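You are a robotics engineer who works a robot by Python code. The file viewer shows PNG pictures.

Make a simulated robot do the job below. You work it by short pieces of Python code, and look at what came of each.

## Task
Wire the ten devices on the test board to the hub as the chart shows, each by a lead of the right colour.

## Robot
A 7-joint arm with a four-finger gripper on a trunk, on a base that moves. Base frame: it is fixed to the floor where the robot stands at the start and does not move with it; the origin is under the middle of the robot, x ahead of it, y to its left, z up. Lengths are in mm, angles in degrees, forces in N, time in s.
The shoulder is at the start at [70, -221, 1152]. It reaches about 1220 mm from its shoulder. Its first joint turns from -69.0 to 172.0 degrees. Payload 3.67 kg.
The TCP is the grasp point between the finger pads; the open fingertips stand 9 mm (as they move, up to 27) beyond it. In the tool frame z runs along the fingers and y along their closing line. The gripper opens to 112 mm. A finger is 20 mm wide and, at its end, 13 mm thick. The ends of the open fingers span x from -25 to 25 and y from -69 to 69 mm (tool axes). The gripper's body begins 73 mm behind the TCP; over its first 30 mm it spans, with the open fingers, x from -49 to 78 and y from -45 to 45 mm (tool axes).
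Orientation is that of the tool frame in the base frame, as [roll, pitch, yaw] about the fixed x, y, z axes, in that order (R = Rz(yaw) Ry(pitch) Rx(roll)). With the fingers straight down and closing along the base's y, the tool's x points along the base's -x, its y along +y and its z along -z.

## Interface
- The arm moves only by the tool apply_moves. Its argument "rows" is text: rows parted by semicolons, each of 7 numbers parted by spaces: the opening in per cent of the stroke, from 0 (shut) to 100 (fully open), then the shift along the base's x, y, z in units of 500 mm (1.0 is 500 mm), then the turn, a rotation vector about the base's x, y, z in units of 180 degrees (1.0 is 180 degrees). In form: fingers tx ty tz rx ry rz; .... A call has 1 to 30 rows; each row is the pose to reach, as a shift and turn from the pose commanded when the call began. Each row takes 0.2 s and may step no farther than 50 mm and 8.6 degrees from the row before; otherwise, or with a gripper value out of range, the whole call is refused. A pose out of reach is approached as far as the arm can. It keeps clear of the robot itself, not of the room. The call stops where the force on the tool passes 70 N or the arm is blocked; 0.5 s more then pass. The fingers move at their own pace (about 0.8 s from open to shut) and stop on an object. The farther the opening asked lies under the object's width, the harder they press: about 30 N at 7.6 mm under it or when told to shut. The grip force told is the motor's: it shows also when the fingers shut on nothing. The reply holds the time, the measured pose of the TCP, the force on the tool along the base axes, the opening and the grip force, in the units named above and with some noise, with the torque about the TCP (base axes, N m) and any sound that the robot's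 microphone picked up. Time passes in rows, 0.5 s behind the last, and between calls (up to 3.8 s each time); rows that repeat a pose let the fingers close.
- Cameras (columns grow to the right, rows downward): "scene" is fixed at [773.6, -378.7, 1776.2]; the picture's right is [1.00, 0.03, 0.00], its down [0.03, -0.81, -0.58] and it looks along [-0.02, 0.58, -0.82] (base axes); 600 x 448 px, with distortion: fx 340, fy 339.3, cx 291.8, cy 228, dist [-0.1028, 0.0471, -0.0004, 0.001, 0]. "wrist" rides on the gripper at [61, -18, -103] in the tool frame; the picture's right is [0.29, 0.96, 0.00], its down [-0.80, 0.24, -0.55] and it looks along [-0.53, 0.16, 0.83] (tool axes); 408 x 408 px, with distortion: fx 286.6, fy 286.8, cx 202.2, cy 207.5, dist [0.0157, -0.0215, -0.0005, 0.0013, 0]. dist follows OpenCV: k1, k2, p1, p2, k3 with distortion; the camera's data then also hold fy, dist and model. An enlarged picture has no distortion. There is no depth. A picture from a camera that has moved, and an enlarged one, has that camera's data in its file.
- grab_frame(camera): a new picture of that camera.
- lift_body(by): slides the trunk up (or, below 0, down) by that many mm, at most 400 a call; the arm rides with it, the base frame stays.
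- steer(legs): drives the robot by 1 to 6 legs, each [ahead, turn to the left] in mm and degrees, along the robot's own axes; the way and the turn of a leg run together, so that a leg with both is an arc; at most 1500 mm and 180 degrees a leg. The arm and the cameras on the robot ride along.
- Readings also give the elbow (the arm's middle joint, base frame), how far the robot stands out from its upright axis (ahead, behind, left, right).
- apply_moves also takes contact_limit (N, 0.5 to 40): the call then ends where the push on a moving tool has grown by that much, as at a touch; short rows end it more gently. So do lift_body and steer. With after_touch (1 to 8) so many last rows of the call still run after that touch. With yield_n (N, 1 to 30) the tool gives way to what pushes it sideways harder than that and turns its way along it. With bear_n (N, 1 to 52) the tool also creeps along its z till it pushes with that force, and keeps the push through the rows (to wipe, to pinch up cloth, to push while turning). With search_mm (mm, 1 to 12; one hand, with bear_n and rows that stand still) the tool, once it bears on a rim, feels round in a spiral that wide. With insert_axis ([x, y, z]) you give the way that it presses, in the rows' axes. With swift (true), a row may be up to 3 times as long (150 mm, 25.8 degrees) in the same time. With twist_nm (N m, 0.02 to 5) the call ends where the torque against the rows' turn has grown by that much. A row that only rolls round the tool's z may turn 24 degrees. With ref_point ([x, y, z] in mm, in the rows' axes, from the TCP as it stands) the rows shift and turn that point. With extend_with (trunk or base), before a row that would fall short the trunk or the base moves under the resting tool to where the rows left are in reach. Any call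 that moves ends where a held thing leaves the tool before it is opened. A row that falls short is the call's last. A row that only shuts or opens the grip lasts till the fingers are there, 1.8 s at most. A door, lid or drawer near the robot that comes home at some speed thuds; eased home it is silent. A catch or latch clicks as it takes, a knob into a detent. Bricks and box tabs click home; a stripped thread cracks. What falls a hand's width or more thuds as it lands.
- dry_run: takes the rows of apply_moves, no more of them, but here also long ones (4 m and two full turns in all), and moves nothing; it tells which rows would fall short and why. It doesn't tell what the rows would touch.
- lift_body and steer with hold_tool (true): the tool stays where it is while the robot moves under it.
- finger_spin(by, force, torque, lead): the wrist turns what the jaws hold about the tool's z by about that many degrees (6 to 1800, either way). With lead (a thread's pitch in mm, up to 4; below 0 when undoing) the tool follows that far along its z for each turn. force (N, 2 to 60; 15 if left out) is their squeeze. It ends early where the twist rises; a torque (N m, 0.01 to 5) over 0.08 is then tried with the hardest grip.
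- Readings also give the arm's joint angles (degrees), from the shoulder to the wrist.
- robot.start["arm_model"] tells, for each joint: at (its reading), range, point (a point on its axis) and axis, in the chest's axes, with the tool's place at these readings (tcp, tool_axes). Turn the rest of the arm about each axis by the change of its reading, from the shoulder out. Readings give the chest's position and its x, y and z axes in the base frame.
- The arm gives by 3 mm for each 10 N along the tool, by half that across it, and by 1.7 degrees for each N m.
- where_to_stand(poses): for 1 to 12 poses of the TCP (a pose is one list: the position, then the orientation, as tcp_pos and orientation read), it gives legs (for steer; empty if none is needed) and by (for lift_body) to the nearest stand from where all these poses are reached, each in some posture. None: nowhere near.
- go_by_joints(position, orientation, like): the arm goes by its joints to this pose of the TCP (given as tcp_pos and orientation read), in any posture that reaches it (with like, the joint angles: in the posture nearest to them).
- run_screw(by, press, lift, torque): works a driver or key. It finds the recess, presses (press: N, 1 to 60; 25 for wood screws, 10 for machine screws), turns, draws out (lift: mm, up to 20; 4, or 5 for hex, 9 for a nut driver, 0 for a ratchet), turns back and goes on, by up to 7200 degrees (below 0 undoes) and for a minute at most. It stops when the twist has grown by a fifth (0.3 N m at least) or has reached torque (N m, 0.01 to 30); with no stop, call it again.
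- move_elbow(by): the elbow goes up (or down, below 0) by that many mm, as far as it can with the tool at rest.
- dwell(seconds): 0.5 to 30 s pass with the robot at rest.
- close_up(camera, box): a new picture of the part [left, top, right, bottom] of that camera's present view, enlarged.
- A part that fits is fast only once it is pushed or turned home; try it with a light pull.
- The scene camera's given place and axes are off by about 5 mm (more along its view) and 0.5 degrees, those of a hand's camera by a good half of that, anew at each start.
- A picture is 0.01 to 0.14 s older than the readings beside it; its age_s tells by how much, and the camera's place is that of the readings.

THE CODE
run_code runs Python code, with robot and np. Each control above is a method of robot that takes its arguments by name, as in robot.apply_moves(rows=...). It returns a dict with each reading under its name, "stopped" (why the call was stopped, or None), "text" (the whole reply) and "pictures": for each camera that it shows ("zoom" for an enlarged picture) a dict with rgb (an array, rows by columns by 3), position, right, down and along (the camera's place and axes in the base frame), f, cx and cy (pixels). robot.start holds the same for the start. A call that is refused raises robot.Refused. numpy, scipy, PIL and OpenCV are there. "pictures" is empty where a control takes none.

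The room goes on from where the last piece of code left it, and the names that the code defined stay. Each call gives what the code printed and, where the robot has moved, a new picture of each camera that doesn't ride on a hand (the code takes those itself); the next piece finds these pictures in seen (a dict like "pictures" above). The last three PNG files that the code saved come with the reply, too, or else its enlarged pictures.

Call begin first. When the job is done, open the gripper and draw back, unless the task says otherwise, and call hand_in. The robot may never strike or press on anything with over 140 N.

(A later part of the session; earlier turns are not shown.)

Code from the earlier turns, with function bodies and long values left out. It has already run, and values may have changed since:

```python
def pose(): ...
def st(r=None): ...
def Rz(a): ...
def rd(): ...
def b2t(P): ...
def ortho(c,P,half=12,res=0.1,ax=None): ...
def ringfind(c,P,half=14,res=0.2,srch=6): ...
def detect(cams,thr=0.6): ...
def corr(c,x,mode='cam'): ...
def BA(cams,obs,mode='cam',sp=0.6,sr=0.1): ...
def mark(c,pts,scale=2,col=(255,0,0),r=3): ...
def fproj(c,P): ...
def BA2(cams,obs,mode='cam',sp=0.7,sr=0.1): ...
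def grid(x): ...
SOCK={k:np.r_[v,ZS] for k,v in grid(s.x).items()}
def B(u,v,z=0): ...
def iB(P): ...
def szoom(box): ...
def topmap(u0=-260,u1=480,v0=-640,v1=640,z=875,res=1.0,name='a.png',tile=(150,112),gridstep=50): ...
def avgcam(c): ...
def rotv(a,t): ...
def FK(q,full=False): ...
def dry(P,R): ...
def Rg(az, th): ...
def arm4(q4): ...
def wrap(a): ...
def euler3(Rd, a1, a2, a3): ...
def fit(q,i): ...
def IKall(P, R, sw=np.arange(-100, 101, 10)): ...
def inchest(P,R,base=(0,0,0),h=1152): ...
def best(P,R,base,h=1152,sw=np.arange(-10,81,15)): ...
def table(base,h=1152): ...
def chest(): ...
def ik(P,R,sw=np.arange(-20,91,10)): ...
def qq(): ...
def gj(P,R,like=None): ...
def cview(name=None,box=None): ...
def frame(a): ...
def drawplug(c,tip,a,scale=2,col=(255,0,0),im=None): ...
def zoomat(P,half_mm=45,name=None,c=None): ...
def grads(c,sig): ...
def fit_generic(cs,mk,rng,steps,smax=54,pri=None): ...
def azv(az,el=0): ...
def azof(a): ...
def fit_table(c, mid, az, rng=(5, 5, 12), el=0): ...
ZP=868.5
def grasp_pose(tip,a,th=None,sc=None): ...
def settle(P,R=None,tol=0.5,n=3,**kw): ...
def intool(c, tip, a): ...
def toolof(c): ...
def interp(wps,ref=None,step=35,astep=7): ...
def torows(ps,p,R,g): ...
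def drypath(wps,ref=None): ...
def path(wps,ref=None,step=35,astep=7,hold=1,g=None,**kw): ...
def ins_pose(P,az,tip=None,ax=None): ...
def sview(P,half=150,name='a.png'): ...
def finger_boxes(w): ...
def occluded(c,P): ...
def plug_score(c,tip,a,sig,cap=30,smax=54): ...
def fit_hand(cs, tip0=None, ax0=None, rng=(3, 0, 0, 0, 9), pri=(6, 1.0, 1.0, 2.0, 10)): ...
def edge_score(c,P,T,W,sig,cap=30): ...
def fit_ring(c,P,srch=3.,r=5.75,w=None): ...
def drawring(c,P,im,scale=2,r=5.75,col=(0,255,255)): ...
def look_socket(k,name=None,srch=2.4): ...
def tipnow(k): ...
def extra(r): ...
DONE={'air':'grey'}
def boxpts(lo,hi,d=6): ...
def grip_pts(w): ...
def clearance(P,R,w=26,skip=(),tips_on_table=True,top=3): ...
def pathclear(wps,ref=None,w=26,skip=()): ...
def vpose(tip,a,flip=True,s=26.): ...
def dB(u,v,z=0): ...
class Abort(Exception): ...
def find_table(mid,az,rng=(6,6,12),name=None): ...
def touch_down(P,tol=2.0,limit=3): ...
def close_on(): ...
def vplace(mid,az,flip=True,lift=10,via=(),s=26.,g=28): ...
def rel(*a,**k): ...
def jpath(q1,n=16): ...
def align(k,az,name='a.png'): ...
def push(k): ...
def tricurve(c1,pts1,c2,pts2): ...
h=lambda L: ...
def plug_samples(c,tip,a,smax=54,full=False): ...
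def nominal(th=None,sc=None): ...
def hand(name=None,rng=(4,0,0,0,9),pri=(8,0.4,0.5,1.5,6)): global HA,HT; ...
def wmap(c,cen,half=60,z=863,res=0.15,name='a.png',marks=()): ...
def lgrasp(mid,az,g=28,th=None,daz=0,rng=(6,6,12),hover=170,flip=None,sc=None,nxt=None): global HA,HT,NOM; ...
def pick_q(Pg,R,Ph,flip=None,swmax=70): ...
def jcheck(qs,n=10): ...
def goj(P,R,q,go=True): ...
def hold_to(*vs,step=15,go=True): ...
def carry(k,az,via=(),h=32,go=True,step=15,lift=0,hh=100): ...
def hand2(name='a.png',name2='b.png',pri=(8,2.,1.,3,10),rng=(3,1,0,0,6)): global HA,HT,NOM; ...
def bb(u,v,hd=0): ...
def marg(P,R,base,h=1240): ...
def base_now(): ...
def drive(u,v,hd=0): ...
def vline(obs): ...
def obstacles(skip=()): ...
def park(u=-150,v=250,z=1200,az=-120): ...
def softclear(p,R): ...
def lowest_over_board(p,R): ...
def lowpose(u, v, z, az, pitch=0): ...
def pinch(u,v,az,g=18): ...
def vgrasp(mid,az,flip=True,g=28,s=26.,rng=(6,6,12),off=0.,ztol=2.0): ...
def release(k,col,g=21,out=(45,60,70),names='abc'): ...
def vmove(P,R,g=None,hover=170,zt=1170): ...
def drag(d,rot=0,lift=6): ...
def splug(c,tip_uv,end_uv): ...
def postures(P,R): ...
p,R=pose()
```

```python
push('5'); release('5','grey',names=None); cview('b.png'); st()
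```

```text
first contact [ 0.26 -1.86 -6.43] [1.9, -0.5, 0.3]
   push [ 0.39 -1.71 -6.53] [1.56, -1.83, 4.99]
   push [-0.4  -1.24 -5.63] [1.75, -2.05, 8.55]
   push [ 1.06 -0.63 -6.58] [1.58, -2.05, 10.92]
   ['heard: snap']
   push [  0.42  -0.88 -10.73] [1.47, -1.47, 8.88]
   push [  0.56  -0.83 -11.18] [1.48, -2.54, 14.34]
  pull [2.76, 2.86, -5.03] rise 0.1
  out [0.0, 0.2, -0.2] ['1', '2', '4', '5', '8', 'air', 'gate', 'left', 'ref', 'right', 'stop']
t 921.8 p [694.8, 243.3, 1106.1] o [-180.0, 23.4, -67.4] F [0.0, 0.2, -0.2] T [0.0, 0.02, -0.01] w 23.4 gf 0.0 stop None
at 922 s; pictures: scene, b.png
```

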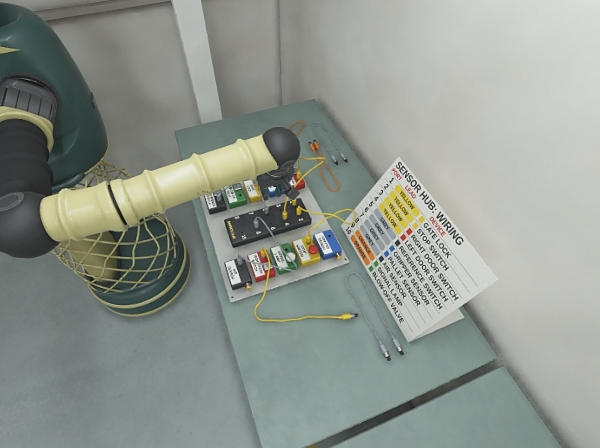

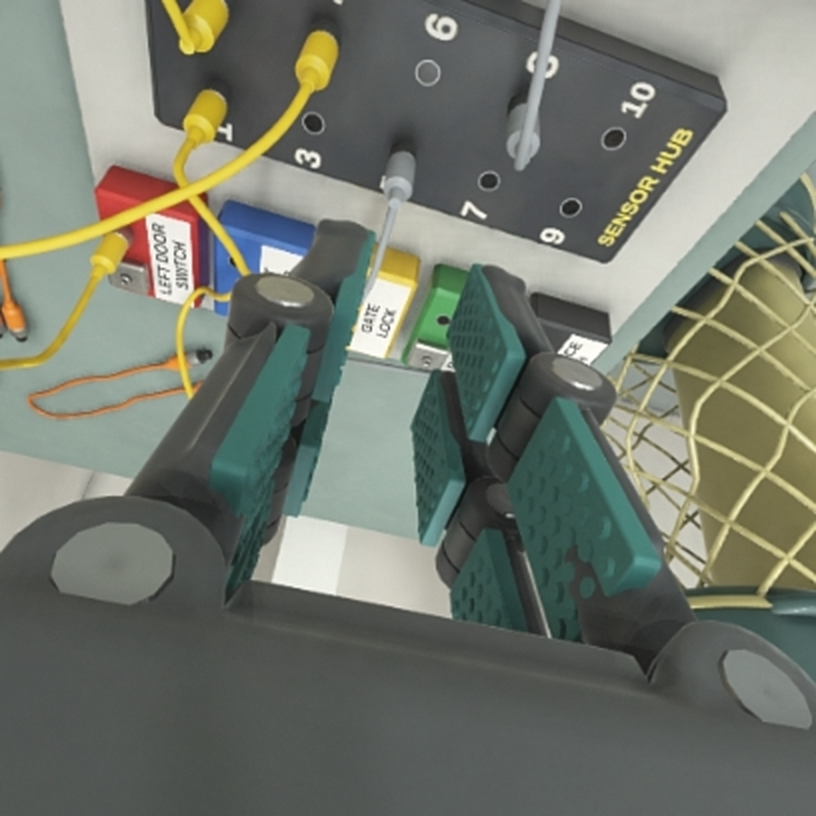

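```python
p,R=pose()
wps=[(np.r_[p[:2],1170],R),(B(40,330,1170),Rg(-100,90))]
print(drypath(wps),pathclear(wps,None,35)); path(wps,g=40); print(qq())
cview('b.png'); topmap(-330,440,-250,560,868,1.0,'top.png')
```

```text
every row is in reach (147.5, 'plugtop 8', 'tip')
[138.8  39.6  43.3 108.7 -57.7 -70.9 -32.5]
at 925 s; pictures: scene, b.png, top.png
```

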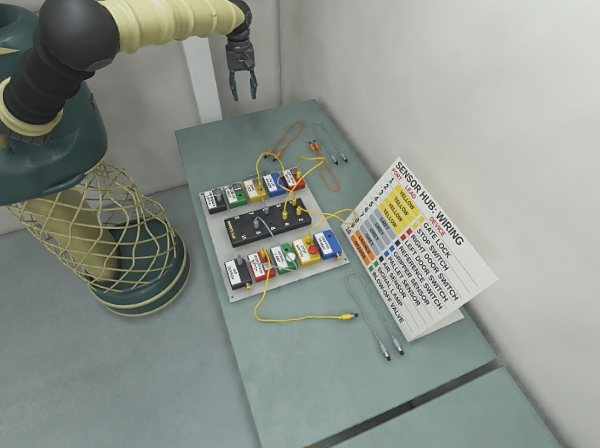

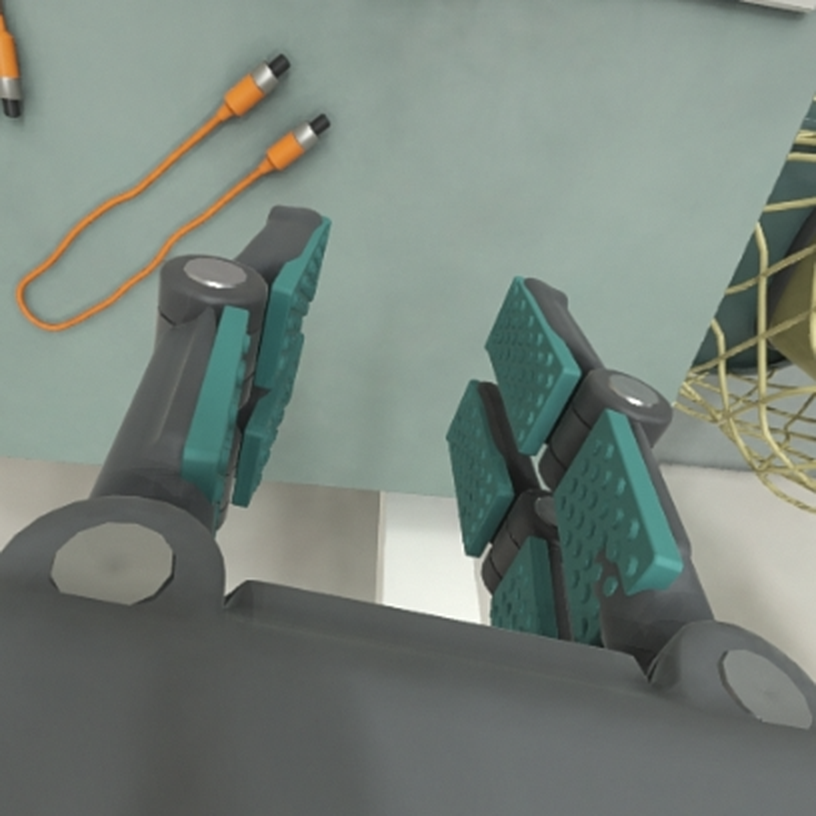

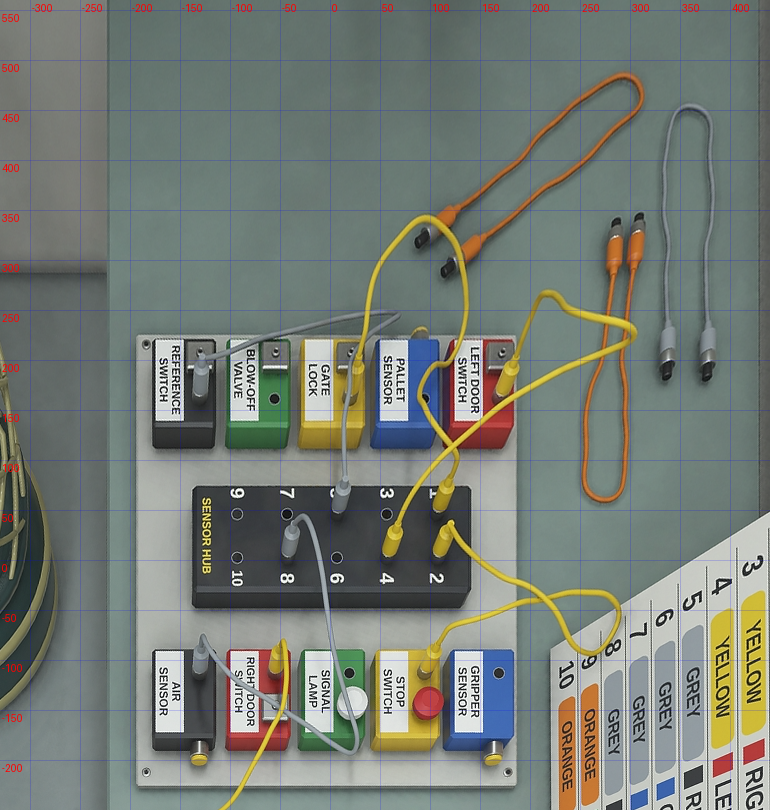

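```python
D0=dict(DONE)
def leans(k,extra=(),azs=range(-180,180,15),post=False):
    for e in extra: DONE[e]='x'
    out=[]
    for az in azs:
        P,R=ins_pose(SOCK[k]-[0,0,10],az,*nominal()); cl=[c for c in clearance(P,R,25,top=6) if not(c[1] in('hub','dev') and c[2]=='tip' and c[0]>3)]
        out.append((az,cl[0][0],cl[0][1]))
    DONE.clear(); DONE.update(D0)
    print(k,extra,' '.join('%d:%.0f'%(o[0],o[1]) for o in out))
leans('7'); leans('7',['10']); leans('7',['9']); leans('7',['9','10'])
leans('10',['7']); leans('10',['7','9']); leans('9',['7']); leans('9',['7','10']); leans('6',['7']); leans('3',['6']); leans('3'); leans('6',['3'])
leans('pallet'); leans('blow'); leans('lamp'); leans('lamp',['grip']); leans('grip')
```

```text
7 () -180:6 -165:2 -150:-1 -135:-5 -120:-6 -105:-6 -90:5 -75:-6 -60:-6 -45:-4 -30:-6 -15:-7 0:5 15:-7 30:-6 45:-3 60:2 75:8 90:11 105:14 120:15 135:13 150:9 165:8
7 ['10'] -180:2 -165:-2 -150:-1 -135:-5 -120:-6 -105:-6 -90:5 -75:-6 -60:-6 -45:-4 -30:-6 -15:-7 0:5 15:-7 30:-6 45:-3 60:2 75:8 90:11 105:14 120:15 135:13 150:9 165:8
7 ['9'] -180:5 -165:-7 -150:-6 -135:-5 -120:-6 -105:-6 -90:5 -75:-6 -60:-6 -45:-4 -30:-6 -15:-7 0:5 15:-7 30:-6 45:-3 60:2 75:8 90:11 105:7 120:1 135:-2 150:-6 165:-7
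7 ['9', '10'] -180:2 -165:-7 -150:-6 -135:-5 -120:-6 -105:-6 -90:5 -75:-6 -60:-6 -45:-4 -30:-6 -15:-7 0:5 15:-7 30:-6 45:-3 60:2 75:8 90:11 105:7 120:1 135:-2 150:-6 165:-7
10 ['7'] -180:34 -165:30 -150:24 -135:18 -120:15 -105:14 -90:11 -75:7 -60:1 -45:-2 -30:-6 -15:-7 0:2 15:-7 30:-6 45:-3 60:-2 75:-3 90:7 105:14 120:15 135:18 150:24 165:30
10 ['7', '9'] -180:7 -165:8 -150:9 -135:13 -120:15 -105:14 -90:11 -75:7 -60:1 -45:-2 -30:-6 -15:-7 0:2 15:-7 30:-6 45:-5 60:-6 75:-6 90:5 105:-6 120:-6 135:-4 150:-1 165:3
9 ['7'] -180:34 -165:29 -150:24 -135:18 -120:15 -105:14 -90:7 -75:-3 -60:-1 -45:-2 -30:-6 -15:-7 0:2 15:-7 30:-6 45:-3 60:2 75:8 90:11 105:14 120:15 135:18 150:24 165:30
9 ['7', '10'] -180:6 -165:2 -150:-1 -135:-5 -120:-6 -105:-6 -90:5 -75:-6 -60:-6 -45:-4 -30:-6 -15:-7 0:2 15:-7 30:-6 45:-3 60:2 75:8 90:11 105:14 120:15 135:13 150:9 165:8
6 ['7'] -180:2 -165:-7 -150:-6 -135:-3 -120:2 -105:8 -90:11 -75:7 -60:1 -45:-2 -30:-6 -15:-7 0:5 15:-7 30:-6 45:-5 60:-6 75:-6 90:5 105:-6 120:-6 135:-4 150:-6 165:-7
3 ['6'] -180:2 -165:-7 -150:-6 -135:-5 -120:-6 -105:-6 -90:5 -75:-6 -60:-6 -45:-4 -30:-6 -15:-7 0:2 15:-7 30:-6 45:-3 60:2 75:8 90:11 105:7 120:1 135:-2 150:-6 165:-7
3 () -180:5 -165:-7 -150:-6 -135:-5 -120:-6 -105:-6 -90:5 -75:-6 -60:-6 -45:-4 -30:-6 -15:-7 0:2 15:-7 30:-6 45:-3 60:2 75:8 90:11 105:7 120:1 135:-2 150:-6 165:-7
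6 ['3'] -180:5 -165:-7 -150:-6 -135:-3 -120:2 -105:8 -90:11 -75:7 -60:1 -45:-2 -30:-6 -15:-7 0:2 15:-7 30:-6 45:-5 60:-6 75:-6 90:5 105:-6 120:-6 135:-4 150:-6 165:-7
pallet () -180:12 -165:6 -150:1 -135:7 -120:19 -105:29 -90:34 -75:29 -60:19 -45:6 -30:0 -15:6 0:12 15:6 30:1 45:7 60:12 75:19 90:29 105:25 120:18 135:6 150:0 165:6
blow () -180:7 -165:6 -150:1 -135:7 -120:17 -105:20 -90:22 -75:20 -60:18 -45:6 -30:0 -15:6 0:10 15:6 30:1 45:-1 60:-1 75:-1 90:-1 105:-1 120:-1 135:-1 150:0 165:5
lamp () -180:-0 -165:-4 -150:-6 -135:-9 -120:-10 -105:-11 -90:-5 -75:-11 -60:-10 -45:-9 -30:-6 -15:-1 0:-0 15:1 30:1 45:6 60:8 75:11 90:14 105:10 120:7 135:5 150:0 165:1
lamp ['grip'] -180:-0 -165:-4 -150:-6 -135:-9 -120:-10 -105:-11 -90:-5 -75:-11 -60:-10 -45:-9 -30:-6 -15:-1 0:-0 15:1 30:1 45:6 60:8 75:11 90:14 105:10 120:7 135:5 150:0 165:1
grip () -180:12 -165:6 -150:1 -135:7 -120:12 -105:20 -90:29 -75:24 -60:-1 -45:-23 -30:-38 -15:-43 0:-39 15:-15 30:6 45:15 60:24 75:36 90:34 105:29 120:19 135:6 150:0 165:6
at 925 s; pictures: none, as the robot has not moved
```

```python
tipA,aA=find_table(B(106,333,ZP),-135,(8,8,12),'a.png')
def stagecheck(tip,a,tgt,s=26.):
    u,v,az=tgt
    P,R=grasp_pose(B(u,v,ZP)+azv(az)*25,azv(az)); print('low grasp',tgt,clearance(P,R,31,top=2),postures(P,R))
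    for fl in (False,True):
        P,R=vpose(tip,a,fl,s); P2,R2=vpose(B(u,v,ZP)+azv(az)*25,azv(az),fl,s)
        print('  flip',fl,drypath([(np.r_[P[:2],1100],R),(P,R),(P2,R2)])[:120],clearance(P,R,31,top=2),'soft %.0f'%softclear(P,R))
stagecheck(tipA,aA,(-10,360,-95)); stagecheck(tipA,aA,(10,360,-90))
```

```text
plug [ 86.2  317.16] az -139.1 score 0.44 [ 0.27 -1.   -4.14]
low grasp (-10, 360, -95) [(12.0, 'table', 'knuckle'), (115.5, 'post', 'wrist')] [[(17, 30, [110, -1, 30, 100, -76, -98, -5])], [(2, 10, [116, -15, 17, 100, 116, 83, 170])]]
  flip False every row is in reach [(34.5, 'table', 'knuckle'), (72.2, 'plate', 'knuckle')] soft 19
  flip True would fall short: row 15, 16, 17 (row 15: joint 7 at its end (1 is at the shoulder); short by 17.0 mm and 7.0 degrees; a [(34.5, 'table', 'knuckle'), (72.2, 'plate', 'knuckle')] soft 52
low grasp (10, 360, -90) [(12.0, 'table', 'knuckle'), (114.8, 'post', 'wrist')] [[(17, 30, [110, -1, 30, 100, -80, -97, -7])], [(3, 10, [116, -15, 17, 100, 112, 82, 169])]]
  flip False every row is in reach [(34.5, 'table', 'knuckle'), (72.2, 'plate', 'knuckle')] soft 19
  flip True would fall short: row 15, 16, 17, 18 (row 15: joint 7 at its end (1 is at the shoulder); short by 10.0 mm and 5.0 degree [(34.5, 'table', 'knuckle'), (72.2, 'plate', 'knuckle')] soft 52
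at 925 s; pictures: scene, a.png
```

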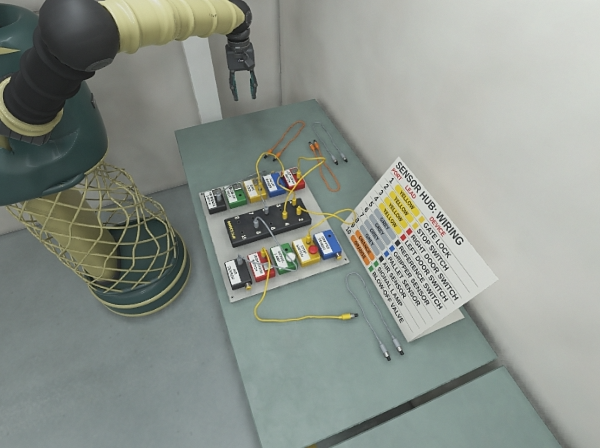

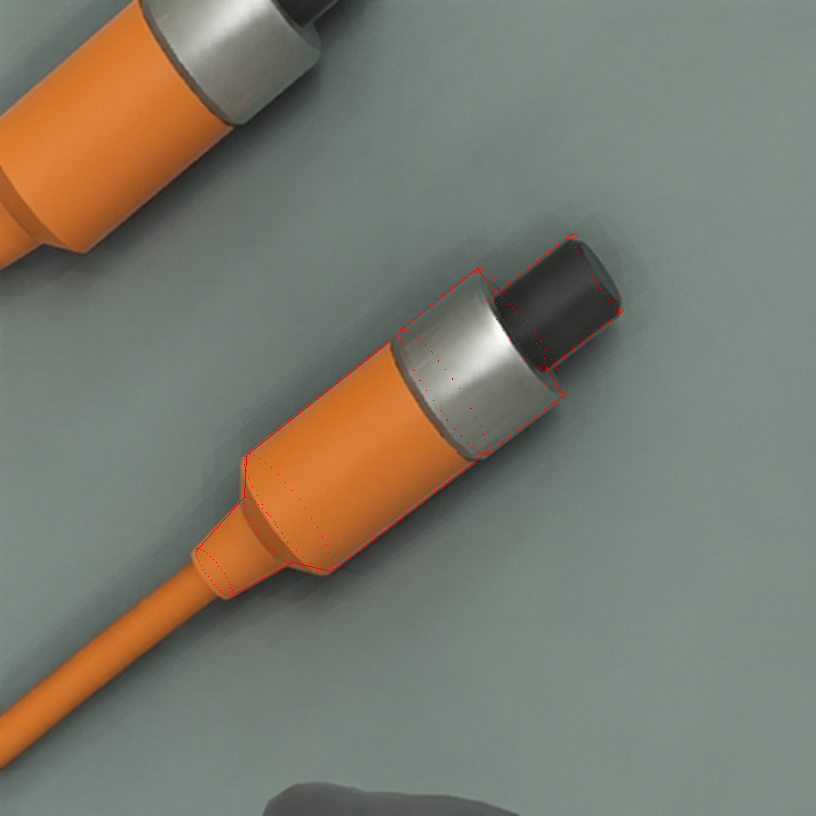

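```python
P,R=vpose(tipA,aA,False,26.); path([(np.r_[P[:2]+dB(-15,25,0)[:2],1090],R),(np.r_[P[:2]+dB(-5,10,0)[:2],980],R)],g=30)
vgrasp(tipA-aA*25,azof(aA),flip=False,g=24)
vplace(B(0,345,ZP),-98,flip=False,lift=10)
cview('b.png'); topmap(-230,440,100,560,868,0.8,'top.png')
```

```text
plug [ 86.5  317.16] az -139.2 score 0.48 [-0.23  0.22 -0.04]
  clear [(34.5, 'table', 'knuckle'), (73.7, 'plate', 'knuckle'), (78.8, 'nose', 'knuckle')]
  touch [ 0.12 -0.27  0.5 ] True
  grip 14.7 29.3
  touch [-0.12  0.36 -0.4 ] True
at 946 s; pictures: scene, a.png, b.png, top.png
```

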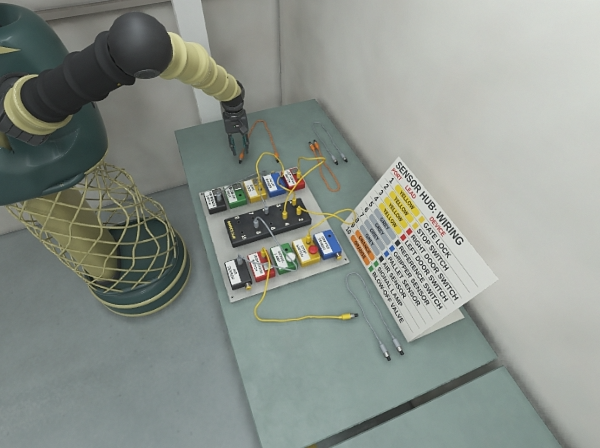

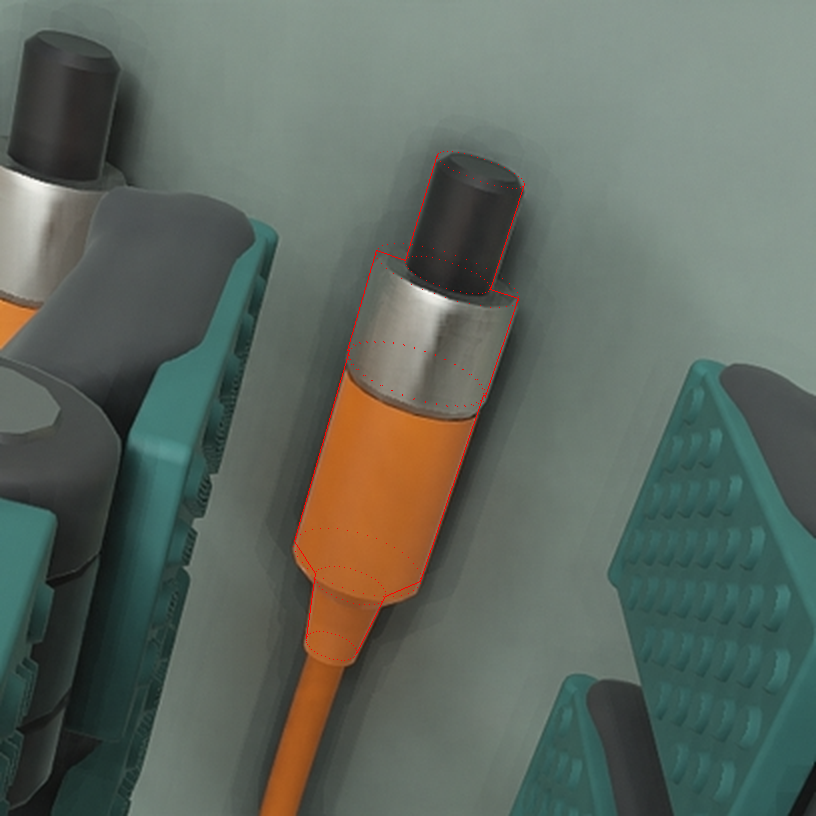

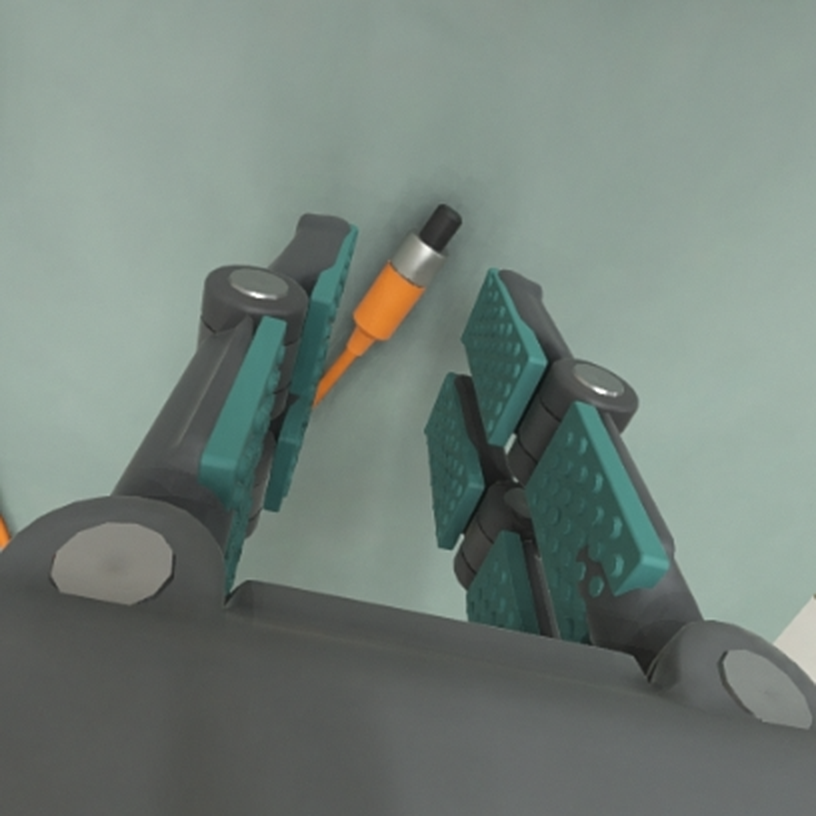

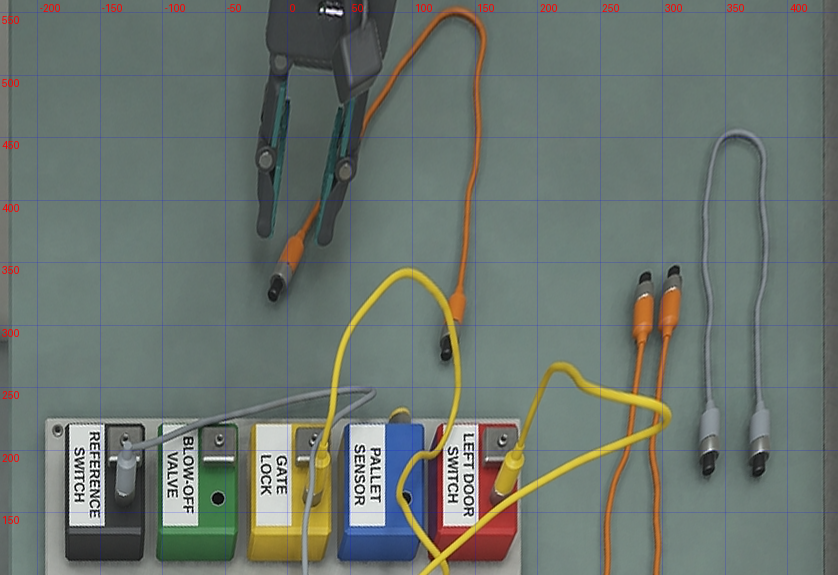

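```python
tip,a=find_table(B(0,345,ZP),-117,(8,8,12),'a.png')
for daz in (0,6,10):
    a2=Rz(daz)@a; P,R=grasp_pose(tip-a*30+a2*30,a2); print(daz,clearance(P,R,31,top=2),postures(P,R))
```

```text
plug [-13.03 323.45] az -115.3 score 0.44 [ 0.13 -2.57  1.7 ]
0 [(12.0, 'table', 'knuckle'), (108.6, 'plate', 'tip')] [[(18, 20, [111, -4, 22, 90, -56, -96, -7])], [(5, 0, [114, -17, 8, 90, 138, 85, 163])]]
6 [(12.0, 'table', 'knuckle'), (110.6, 'plate', 'tip')] [[(17, 20, [111, -5, 22, 93, -60, -94, -8])], [(4, 0, [115, -18, 8, 93, 133, 82, 164])]]
10 [(12.0, 'table', 'knuckle'), (112.1, 'plate', 'tip')] [[(17, 20, [112, -6, 22, 95, -63, -93, -8])], [(3, 0, [116, -19, 9, 95, 130, 80, 164])]]
at 946 s; pictures: a.png
```

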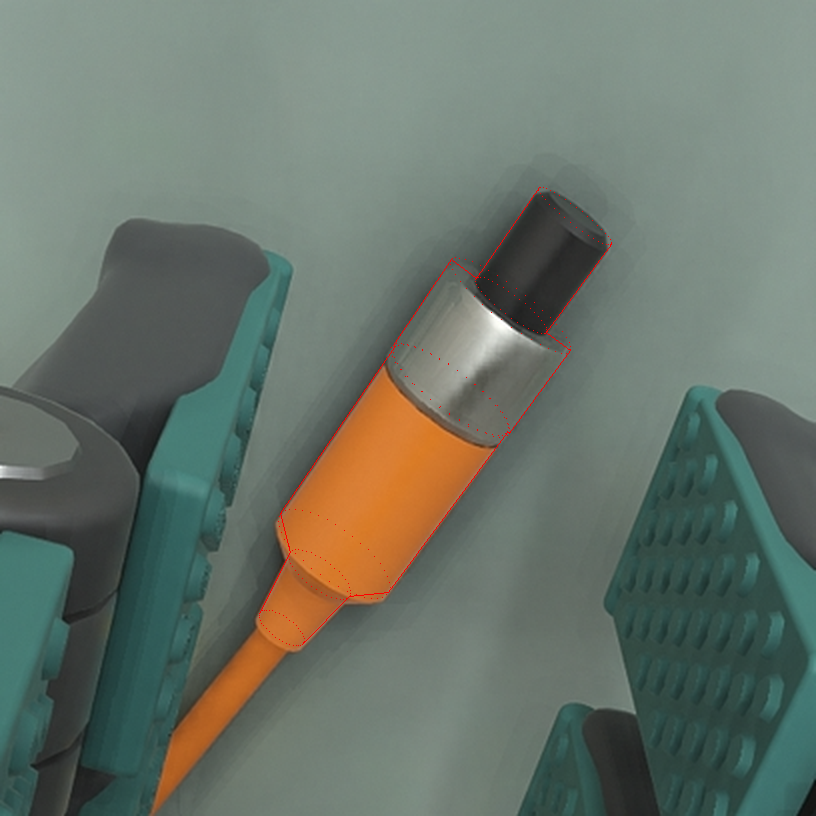

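```python
lgrasp(tip-a*25,azof(a),flip=False); st(); print(qq())
p,R=pose()
carry('blow',-90,via=[(p+[0,0,40],R),lowpose(-40,300,980,-100,45),(-60,240,1010,-90)],hh=100,go=False)
```

```text
clear [(12.0, 'table', 'knuckle'), (108.6, 'plate', 'tip'), (121.3, 'nose', 'tip')]
  margin 19 swivel 20
  joint path: clear (149.9, 'key', 'tip') low over board 1148, trunk 680 (0, 0) [ 126.   -1.   26.   97.  -54. -103.  -12.]
  plug [-13.29 323.51] az -115.3 score 0.56 [ 0.05 -0.23 -0.05]
  touch [-1.57 -1.28 -1.01] True
  grip 15.4 29.8
  in hand [-6.34  1.   52.94] pitch 22.4 yaw 1.2 score 0.45 [-2.49  0.06 -0.01 -1.21  0.41]
t 960.3 p [538.8, 633.7, 919.8] o [179.7, -67.7, -92.2] F [0.2, 0.0, -0.7] T [0.01, -0.01, 0.0] w 15.4 gf 29.7 stop None
[114.2  -6.9  19.   91.5 -52.7 -93.2  -9.6]
   every row is in reach | path (47.8, 'plugtop gate', 'tip') | final [(9.1, 'dev', 'tip'), (19.8, 'key', 'tip'), (33.3, 'plugtop ref', 'knuckle'), (33.7, 'plug ref', 'knuckle')]
at 960 s; pictures: scene, a.png, b.png
```

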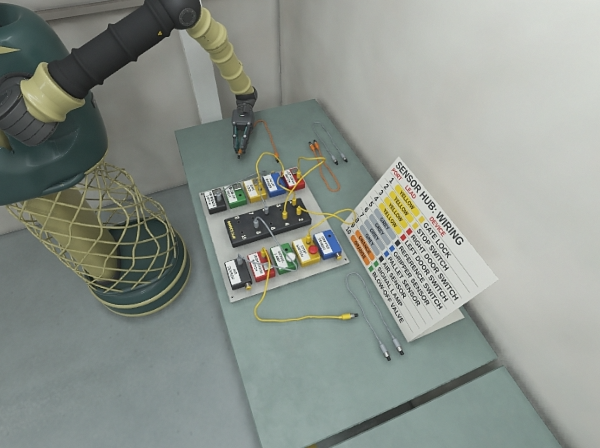

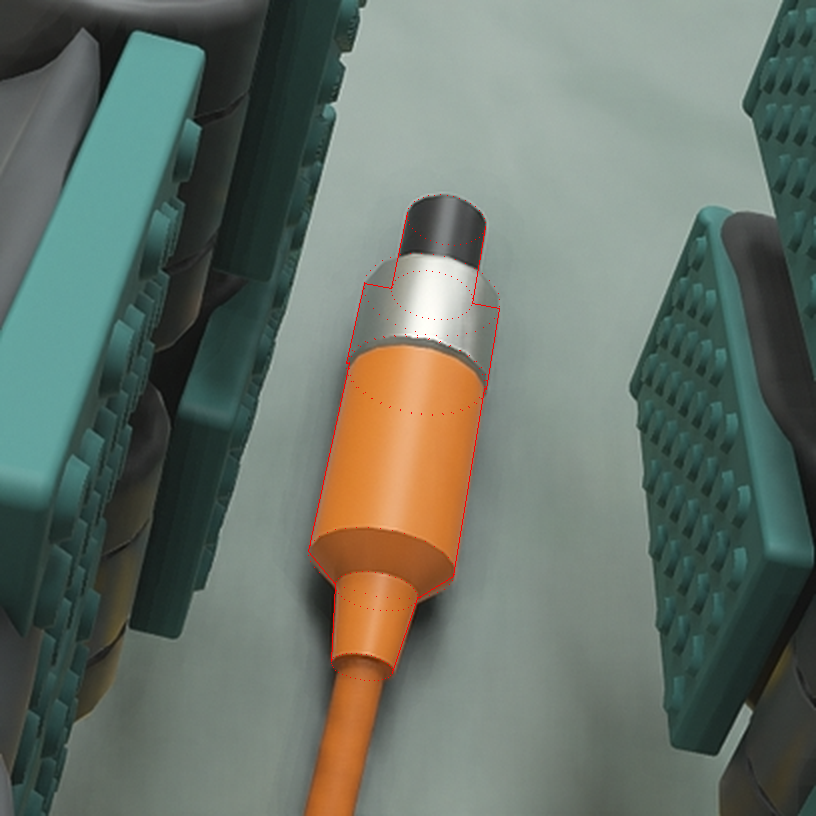

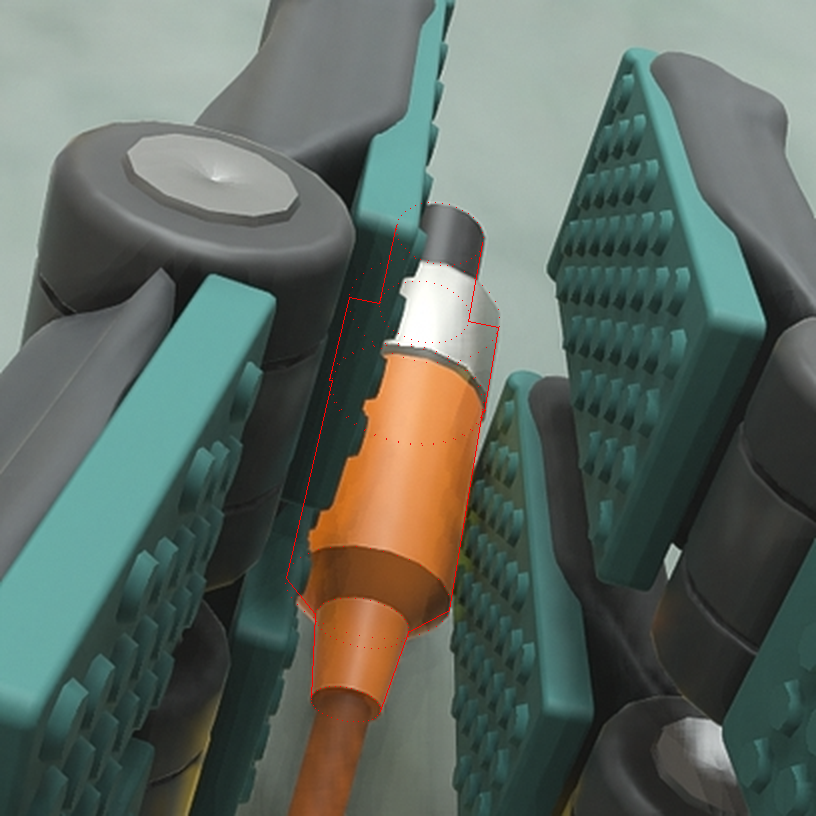

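```python
carry('blow',-90,via=[(p+[0,0,40],R),lowpose(-40,300,980,-100,45),(-60,240,1010,-90)],hh=100)
align('blow',-90); cview('b.png'); sview(B(0,250,930),260,'c.png')
```

```text
every row is in reach | path (47.8, 'plugtop gate', 'tip') | final [(9.1, 'dev', 'tip'), (19.8, 'key', 'tip'), (33.3, 'plugtop ref', 'knuckle'), (33.7, 'plug ref', 'knuckle')]
  q [146.   74.4  19.1 114.4 -62.8 -59.7 -69.6] F [-0.5, -0.5, 0.2]
  in hand [-6.15  0.92 52.95] pitch 22.8 yaw 1.1 score 0.39 [-2.41  0.02 -0.01 -1.07  0.76]
  ring [-0.44 -0.37] s 0.66 vis 0.58 tip [-0.86  0.09 21.82]
  ring [-0.7   0.62] s 0.68 vis 0.58 tip [ 0.12 -0.12 12.85]
  ring [-0.46 -0.51] s 0.54 vis 0.52 tip [ 0.03 -0.55  7.87]
at 972 s; pictures: scene, a.png, b.png, c.png
```

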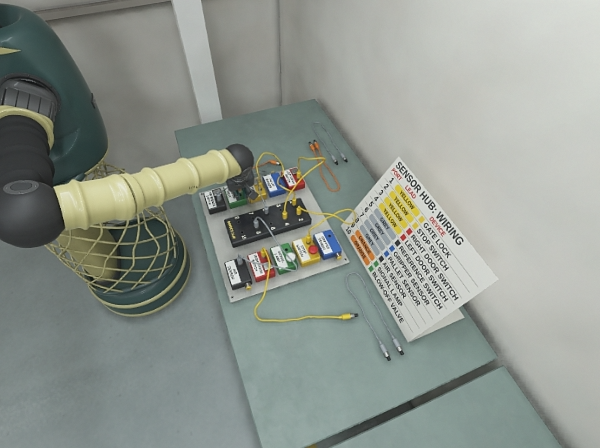

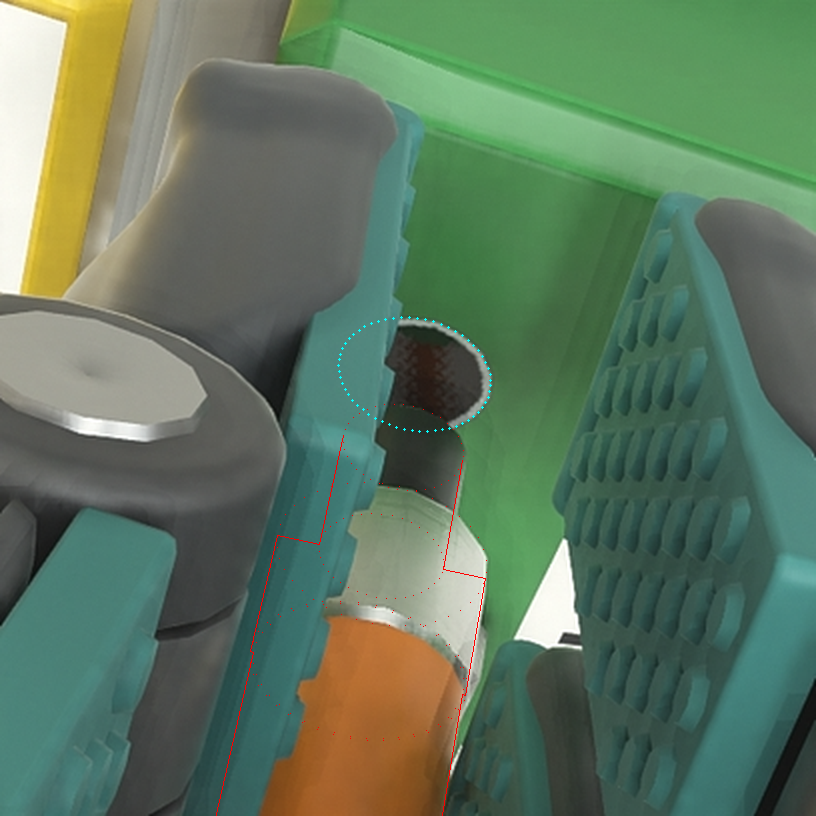

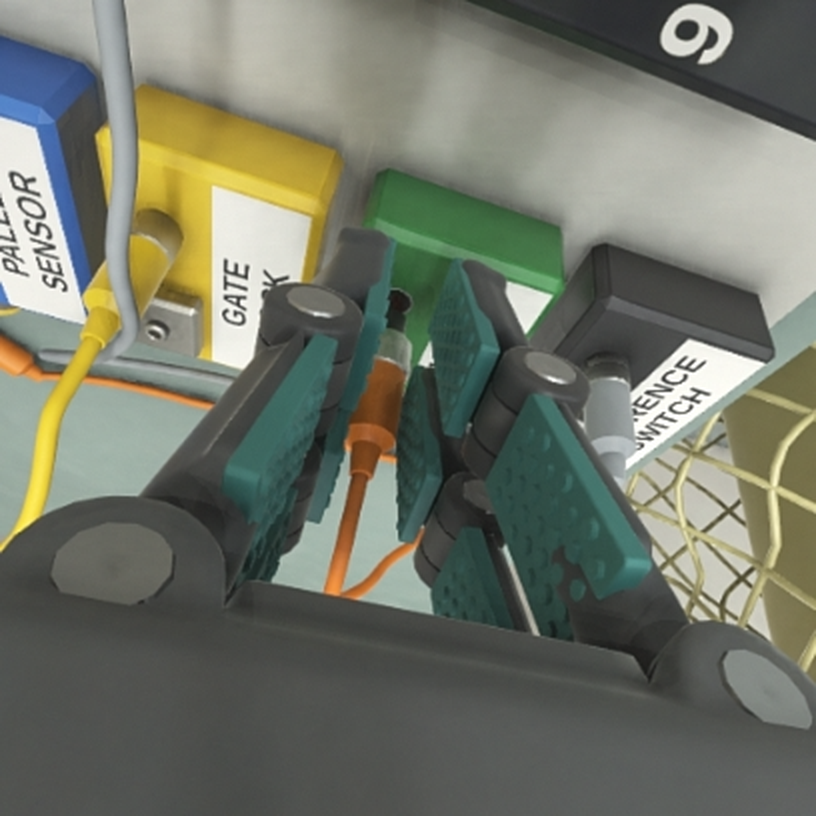

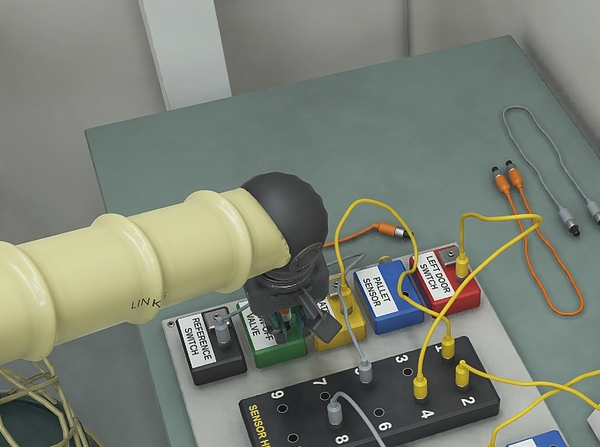

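```python
push('blow'); release('blow','orange',names=None); cview('b.png'); st()
p,R=pose()
wps=[(np.r_[p[:2],1170],R),(B(0,300,1170),Rg(-90,90))]
print(drypath(wps),pathclear(wps,None,35)); path(wps,g=60); print(qq())
cview('c.png'); topmap(-330,440,-100,560,868,1.0,'top.png')
```

```text
first contact [-0.81 -0.3  -5.04] [-1.6, -1.3, 0.7]
   push [-0.77 -0.29 -5.2 ] [-1.14, 0.12, 5.43]
   push [ 0.12  0.22 -7.94] [-0.54, -2.24, 8.49]
   push [ 0.3   0.36 -9.54] [1.31, -2.02, 9.27]
   ['heard: snap']
   push [ -0.16   0.18 -11.09] [1.45, -1.51, 8.52]
   push [ -0.31   0.3  -11.1 ] [1.37, -2.63, 14.53]
  pull [-1.22, -0.9, -6.62] rise 0.1
  out [-0.7, -0.6, 0.2] ['1', '2', '4', '5', '8', 'air', 'blow', 'gate', 'left', 'ref', 'right', 'stop']
t 993.6 p [594.4, 323.0, 1104.7] o [-178.7, 22.5, -66.7] F [-0.7, -0.6, 0.2] T [0.01, 0.0, -0.02] w 23.6 gf 0.0 stop None
every row is in reach (145.3, 'plugtop 5', 'tip')
[141.7  45.2  41.9 114.3 -60.3 -71.9 -41.7]
at 997 s; pictures: scene, b.png, c.png, top.png
```

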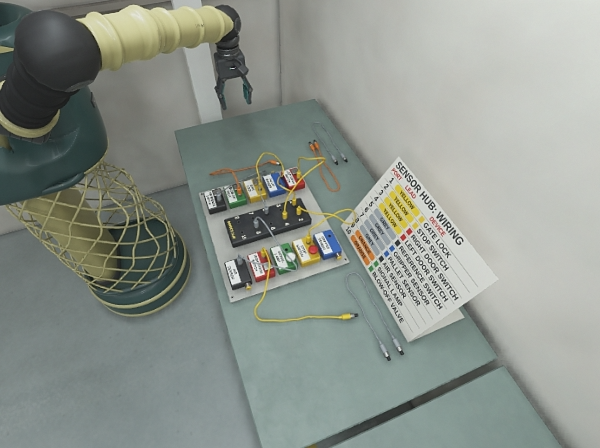

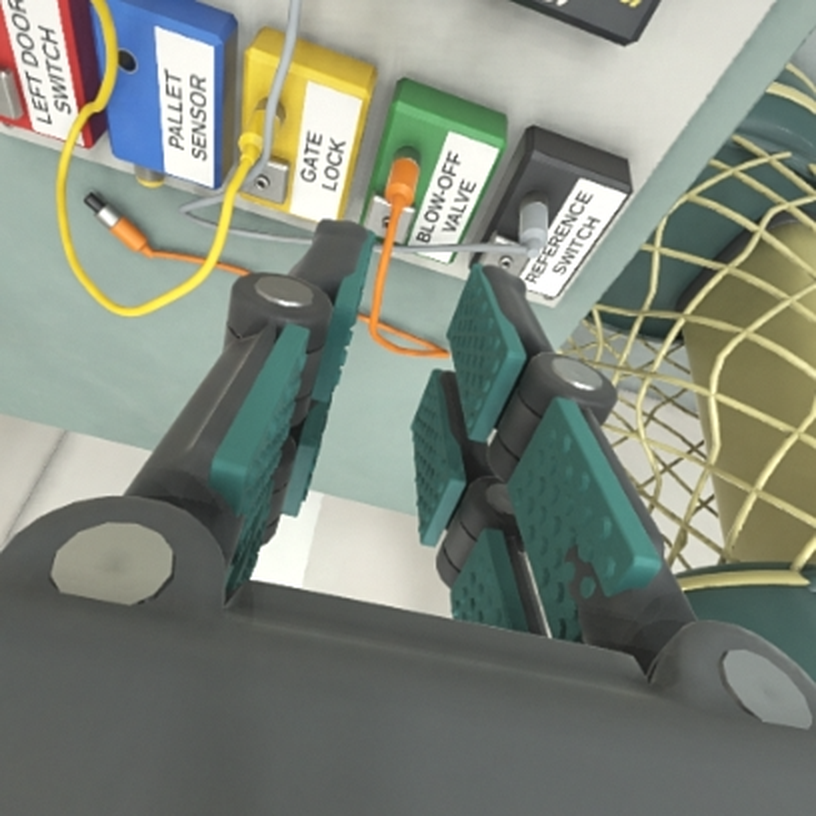

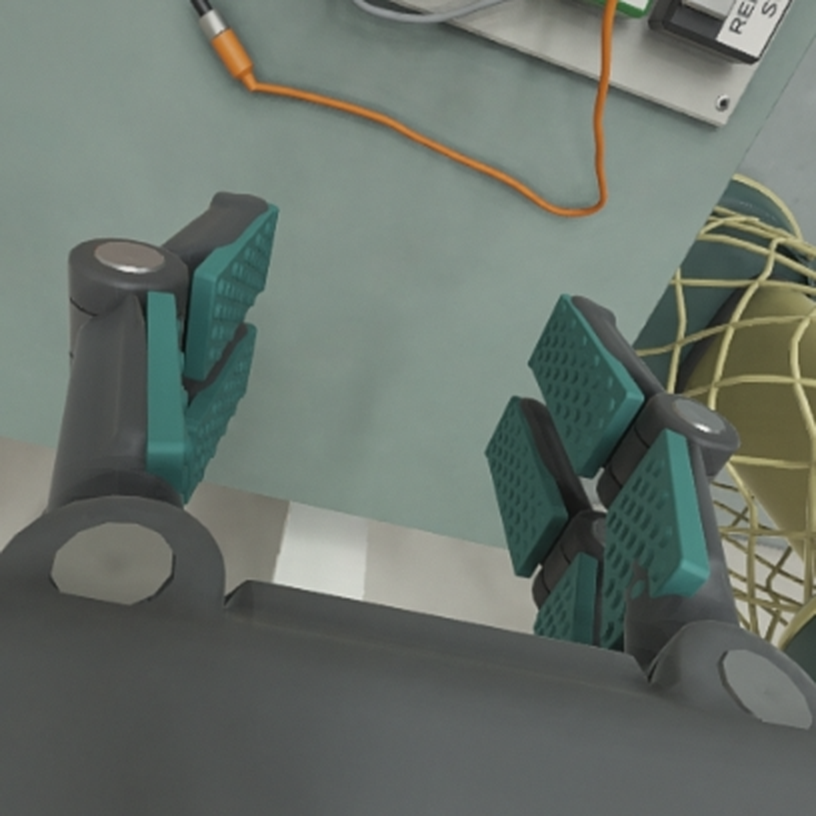

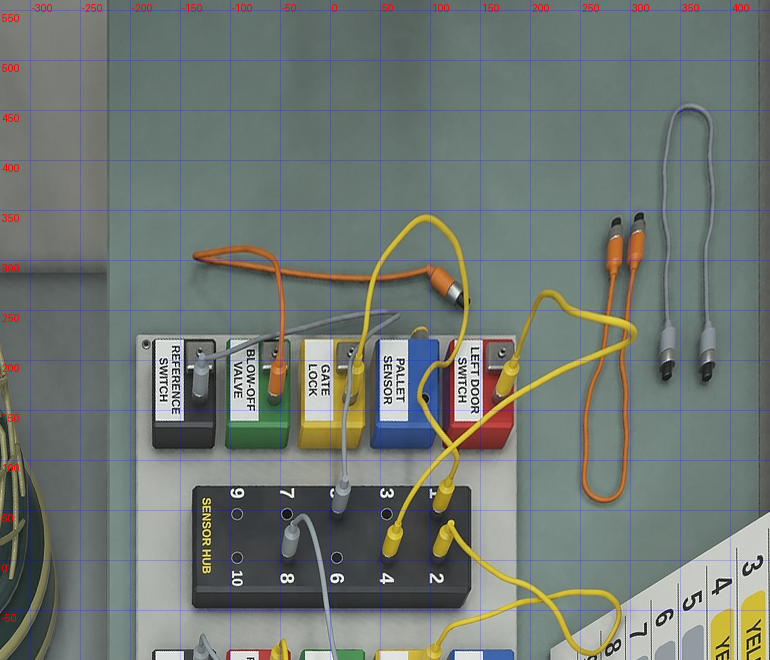

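```python
tip,a=find_table(B(120,273,ZP),-47,(8,8,12),'a.png')
P,R=grasp_pose(tip,a); print(clearance(P,R,31),postures(P,R),[round(softclear(P+[0,0,h],R)) for h in (0,50,100,170)])
lgrasp(tip-a*25,azof(a),flip=False); st(); print(qq())
```

```text
plug [136.36 255.93] az -42.7 score 0.39 [-1.29 -1.54  4.28]
[(12.0, 'table', 'knuckle'), (31.6, 'plate', 'tip'), (35.7, 'nose', 'tip')] [[(29, 20, [116, 6, 17, 114, -132, -79, -15])], [(19, 40, [109, 21, 31, 114, 39, 91, 153])]] [13, 13, 13, 17]
  clear [(12.0, 'table', 'knuckle'), (31.5, 'plate', 'tip'), (35.6, 'nose', 'tip')]
  margin 28 swivel 30
  joint path: clear (141.8, 'dev', 'tip') low over board 1031, trunk 697 (10, 0) [ 131.   17.   25.  122. -128.  -82.  -31.]
  plug [136.32 256.21] az -42.6 score 0.56 [-0.22  0.11  0.16]
  touch [-1.52 -0.35 -1.21] True
  grip 14.6 29.3
  in hand [-5.93  0.32 55.02] pitch 21.9 yaw -0.2 score 0.35 [-0.41 -0.03  0.15  0.21 -0.12]
t 1011.4 p [656.6, 597.6, 918.5] o [-179.9, -68.3, -19.7] F [-0.1, -0.2, -0.1] T [0.0, -0.01, -0.01] w 14.6 gf 29.8 stop None
[ 117.3    9.6   20.   116.2 -132.8  -82.   -18.3]
at 1011 s; pictures: scene, a.png, b.png
```

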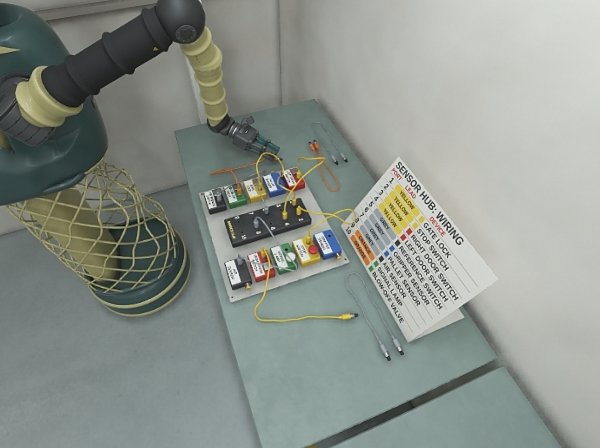

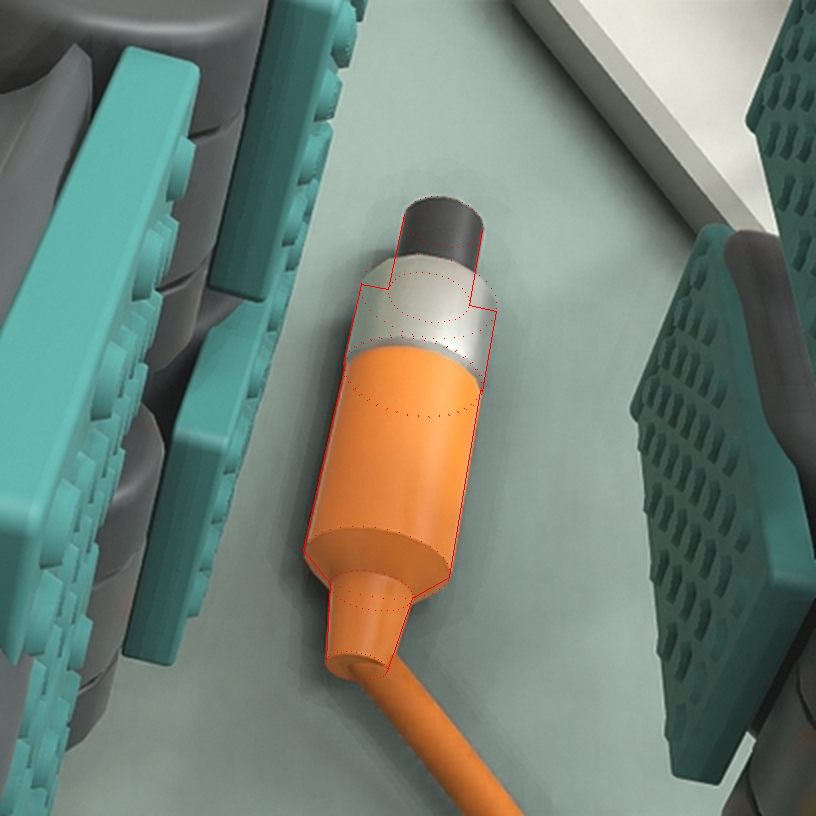

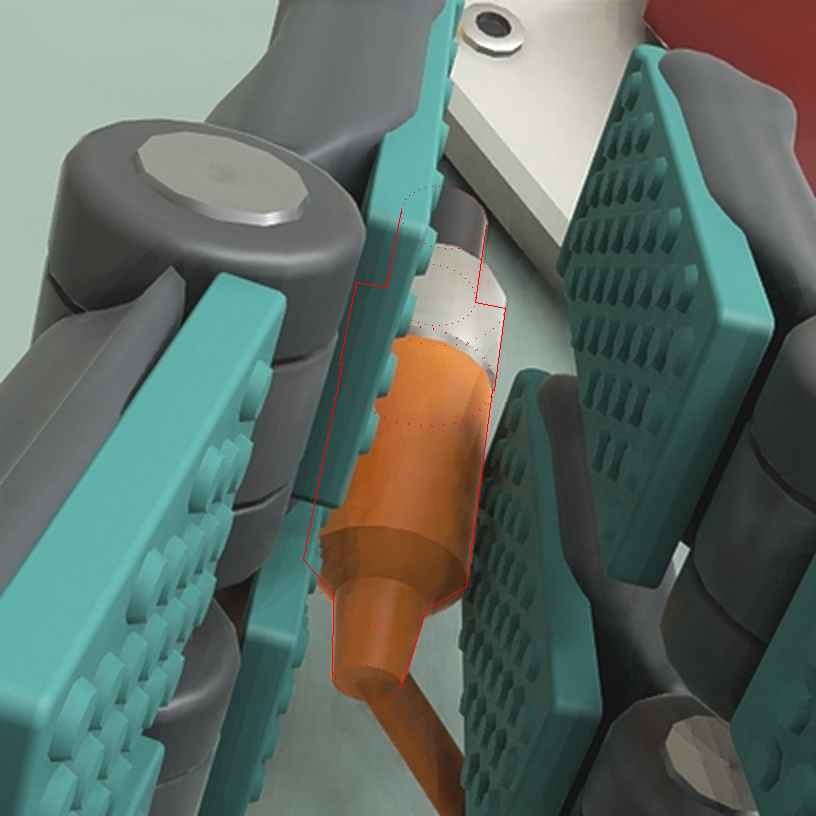

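```python
wps=(lowpose(115,310,935,-45,5),lowpose(30,370,985,-60,45),(-110,350,1000,-85),(-185,240,1005,-90))
hold_to(*wps,(-190,40,1000,-90),(-170,-40,990,-90),go=False)
hold_to(*wps); sview(B(-60,230,930),240,'a.png'); cview('b.png')
```

```text
every row is in reach (52.4, 'table', 'knuckle')
   every row is in reach (52.4, 'table', 'knuckle')
  q [141.7  87.5  40.7 135.9 -71.5 -74.6 -45.1] F [0.4, 0.6, -0.8]
at 1021 s; pictures: scene, a.png, b.png
```

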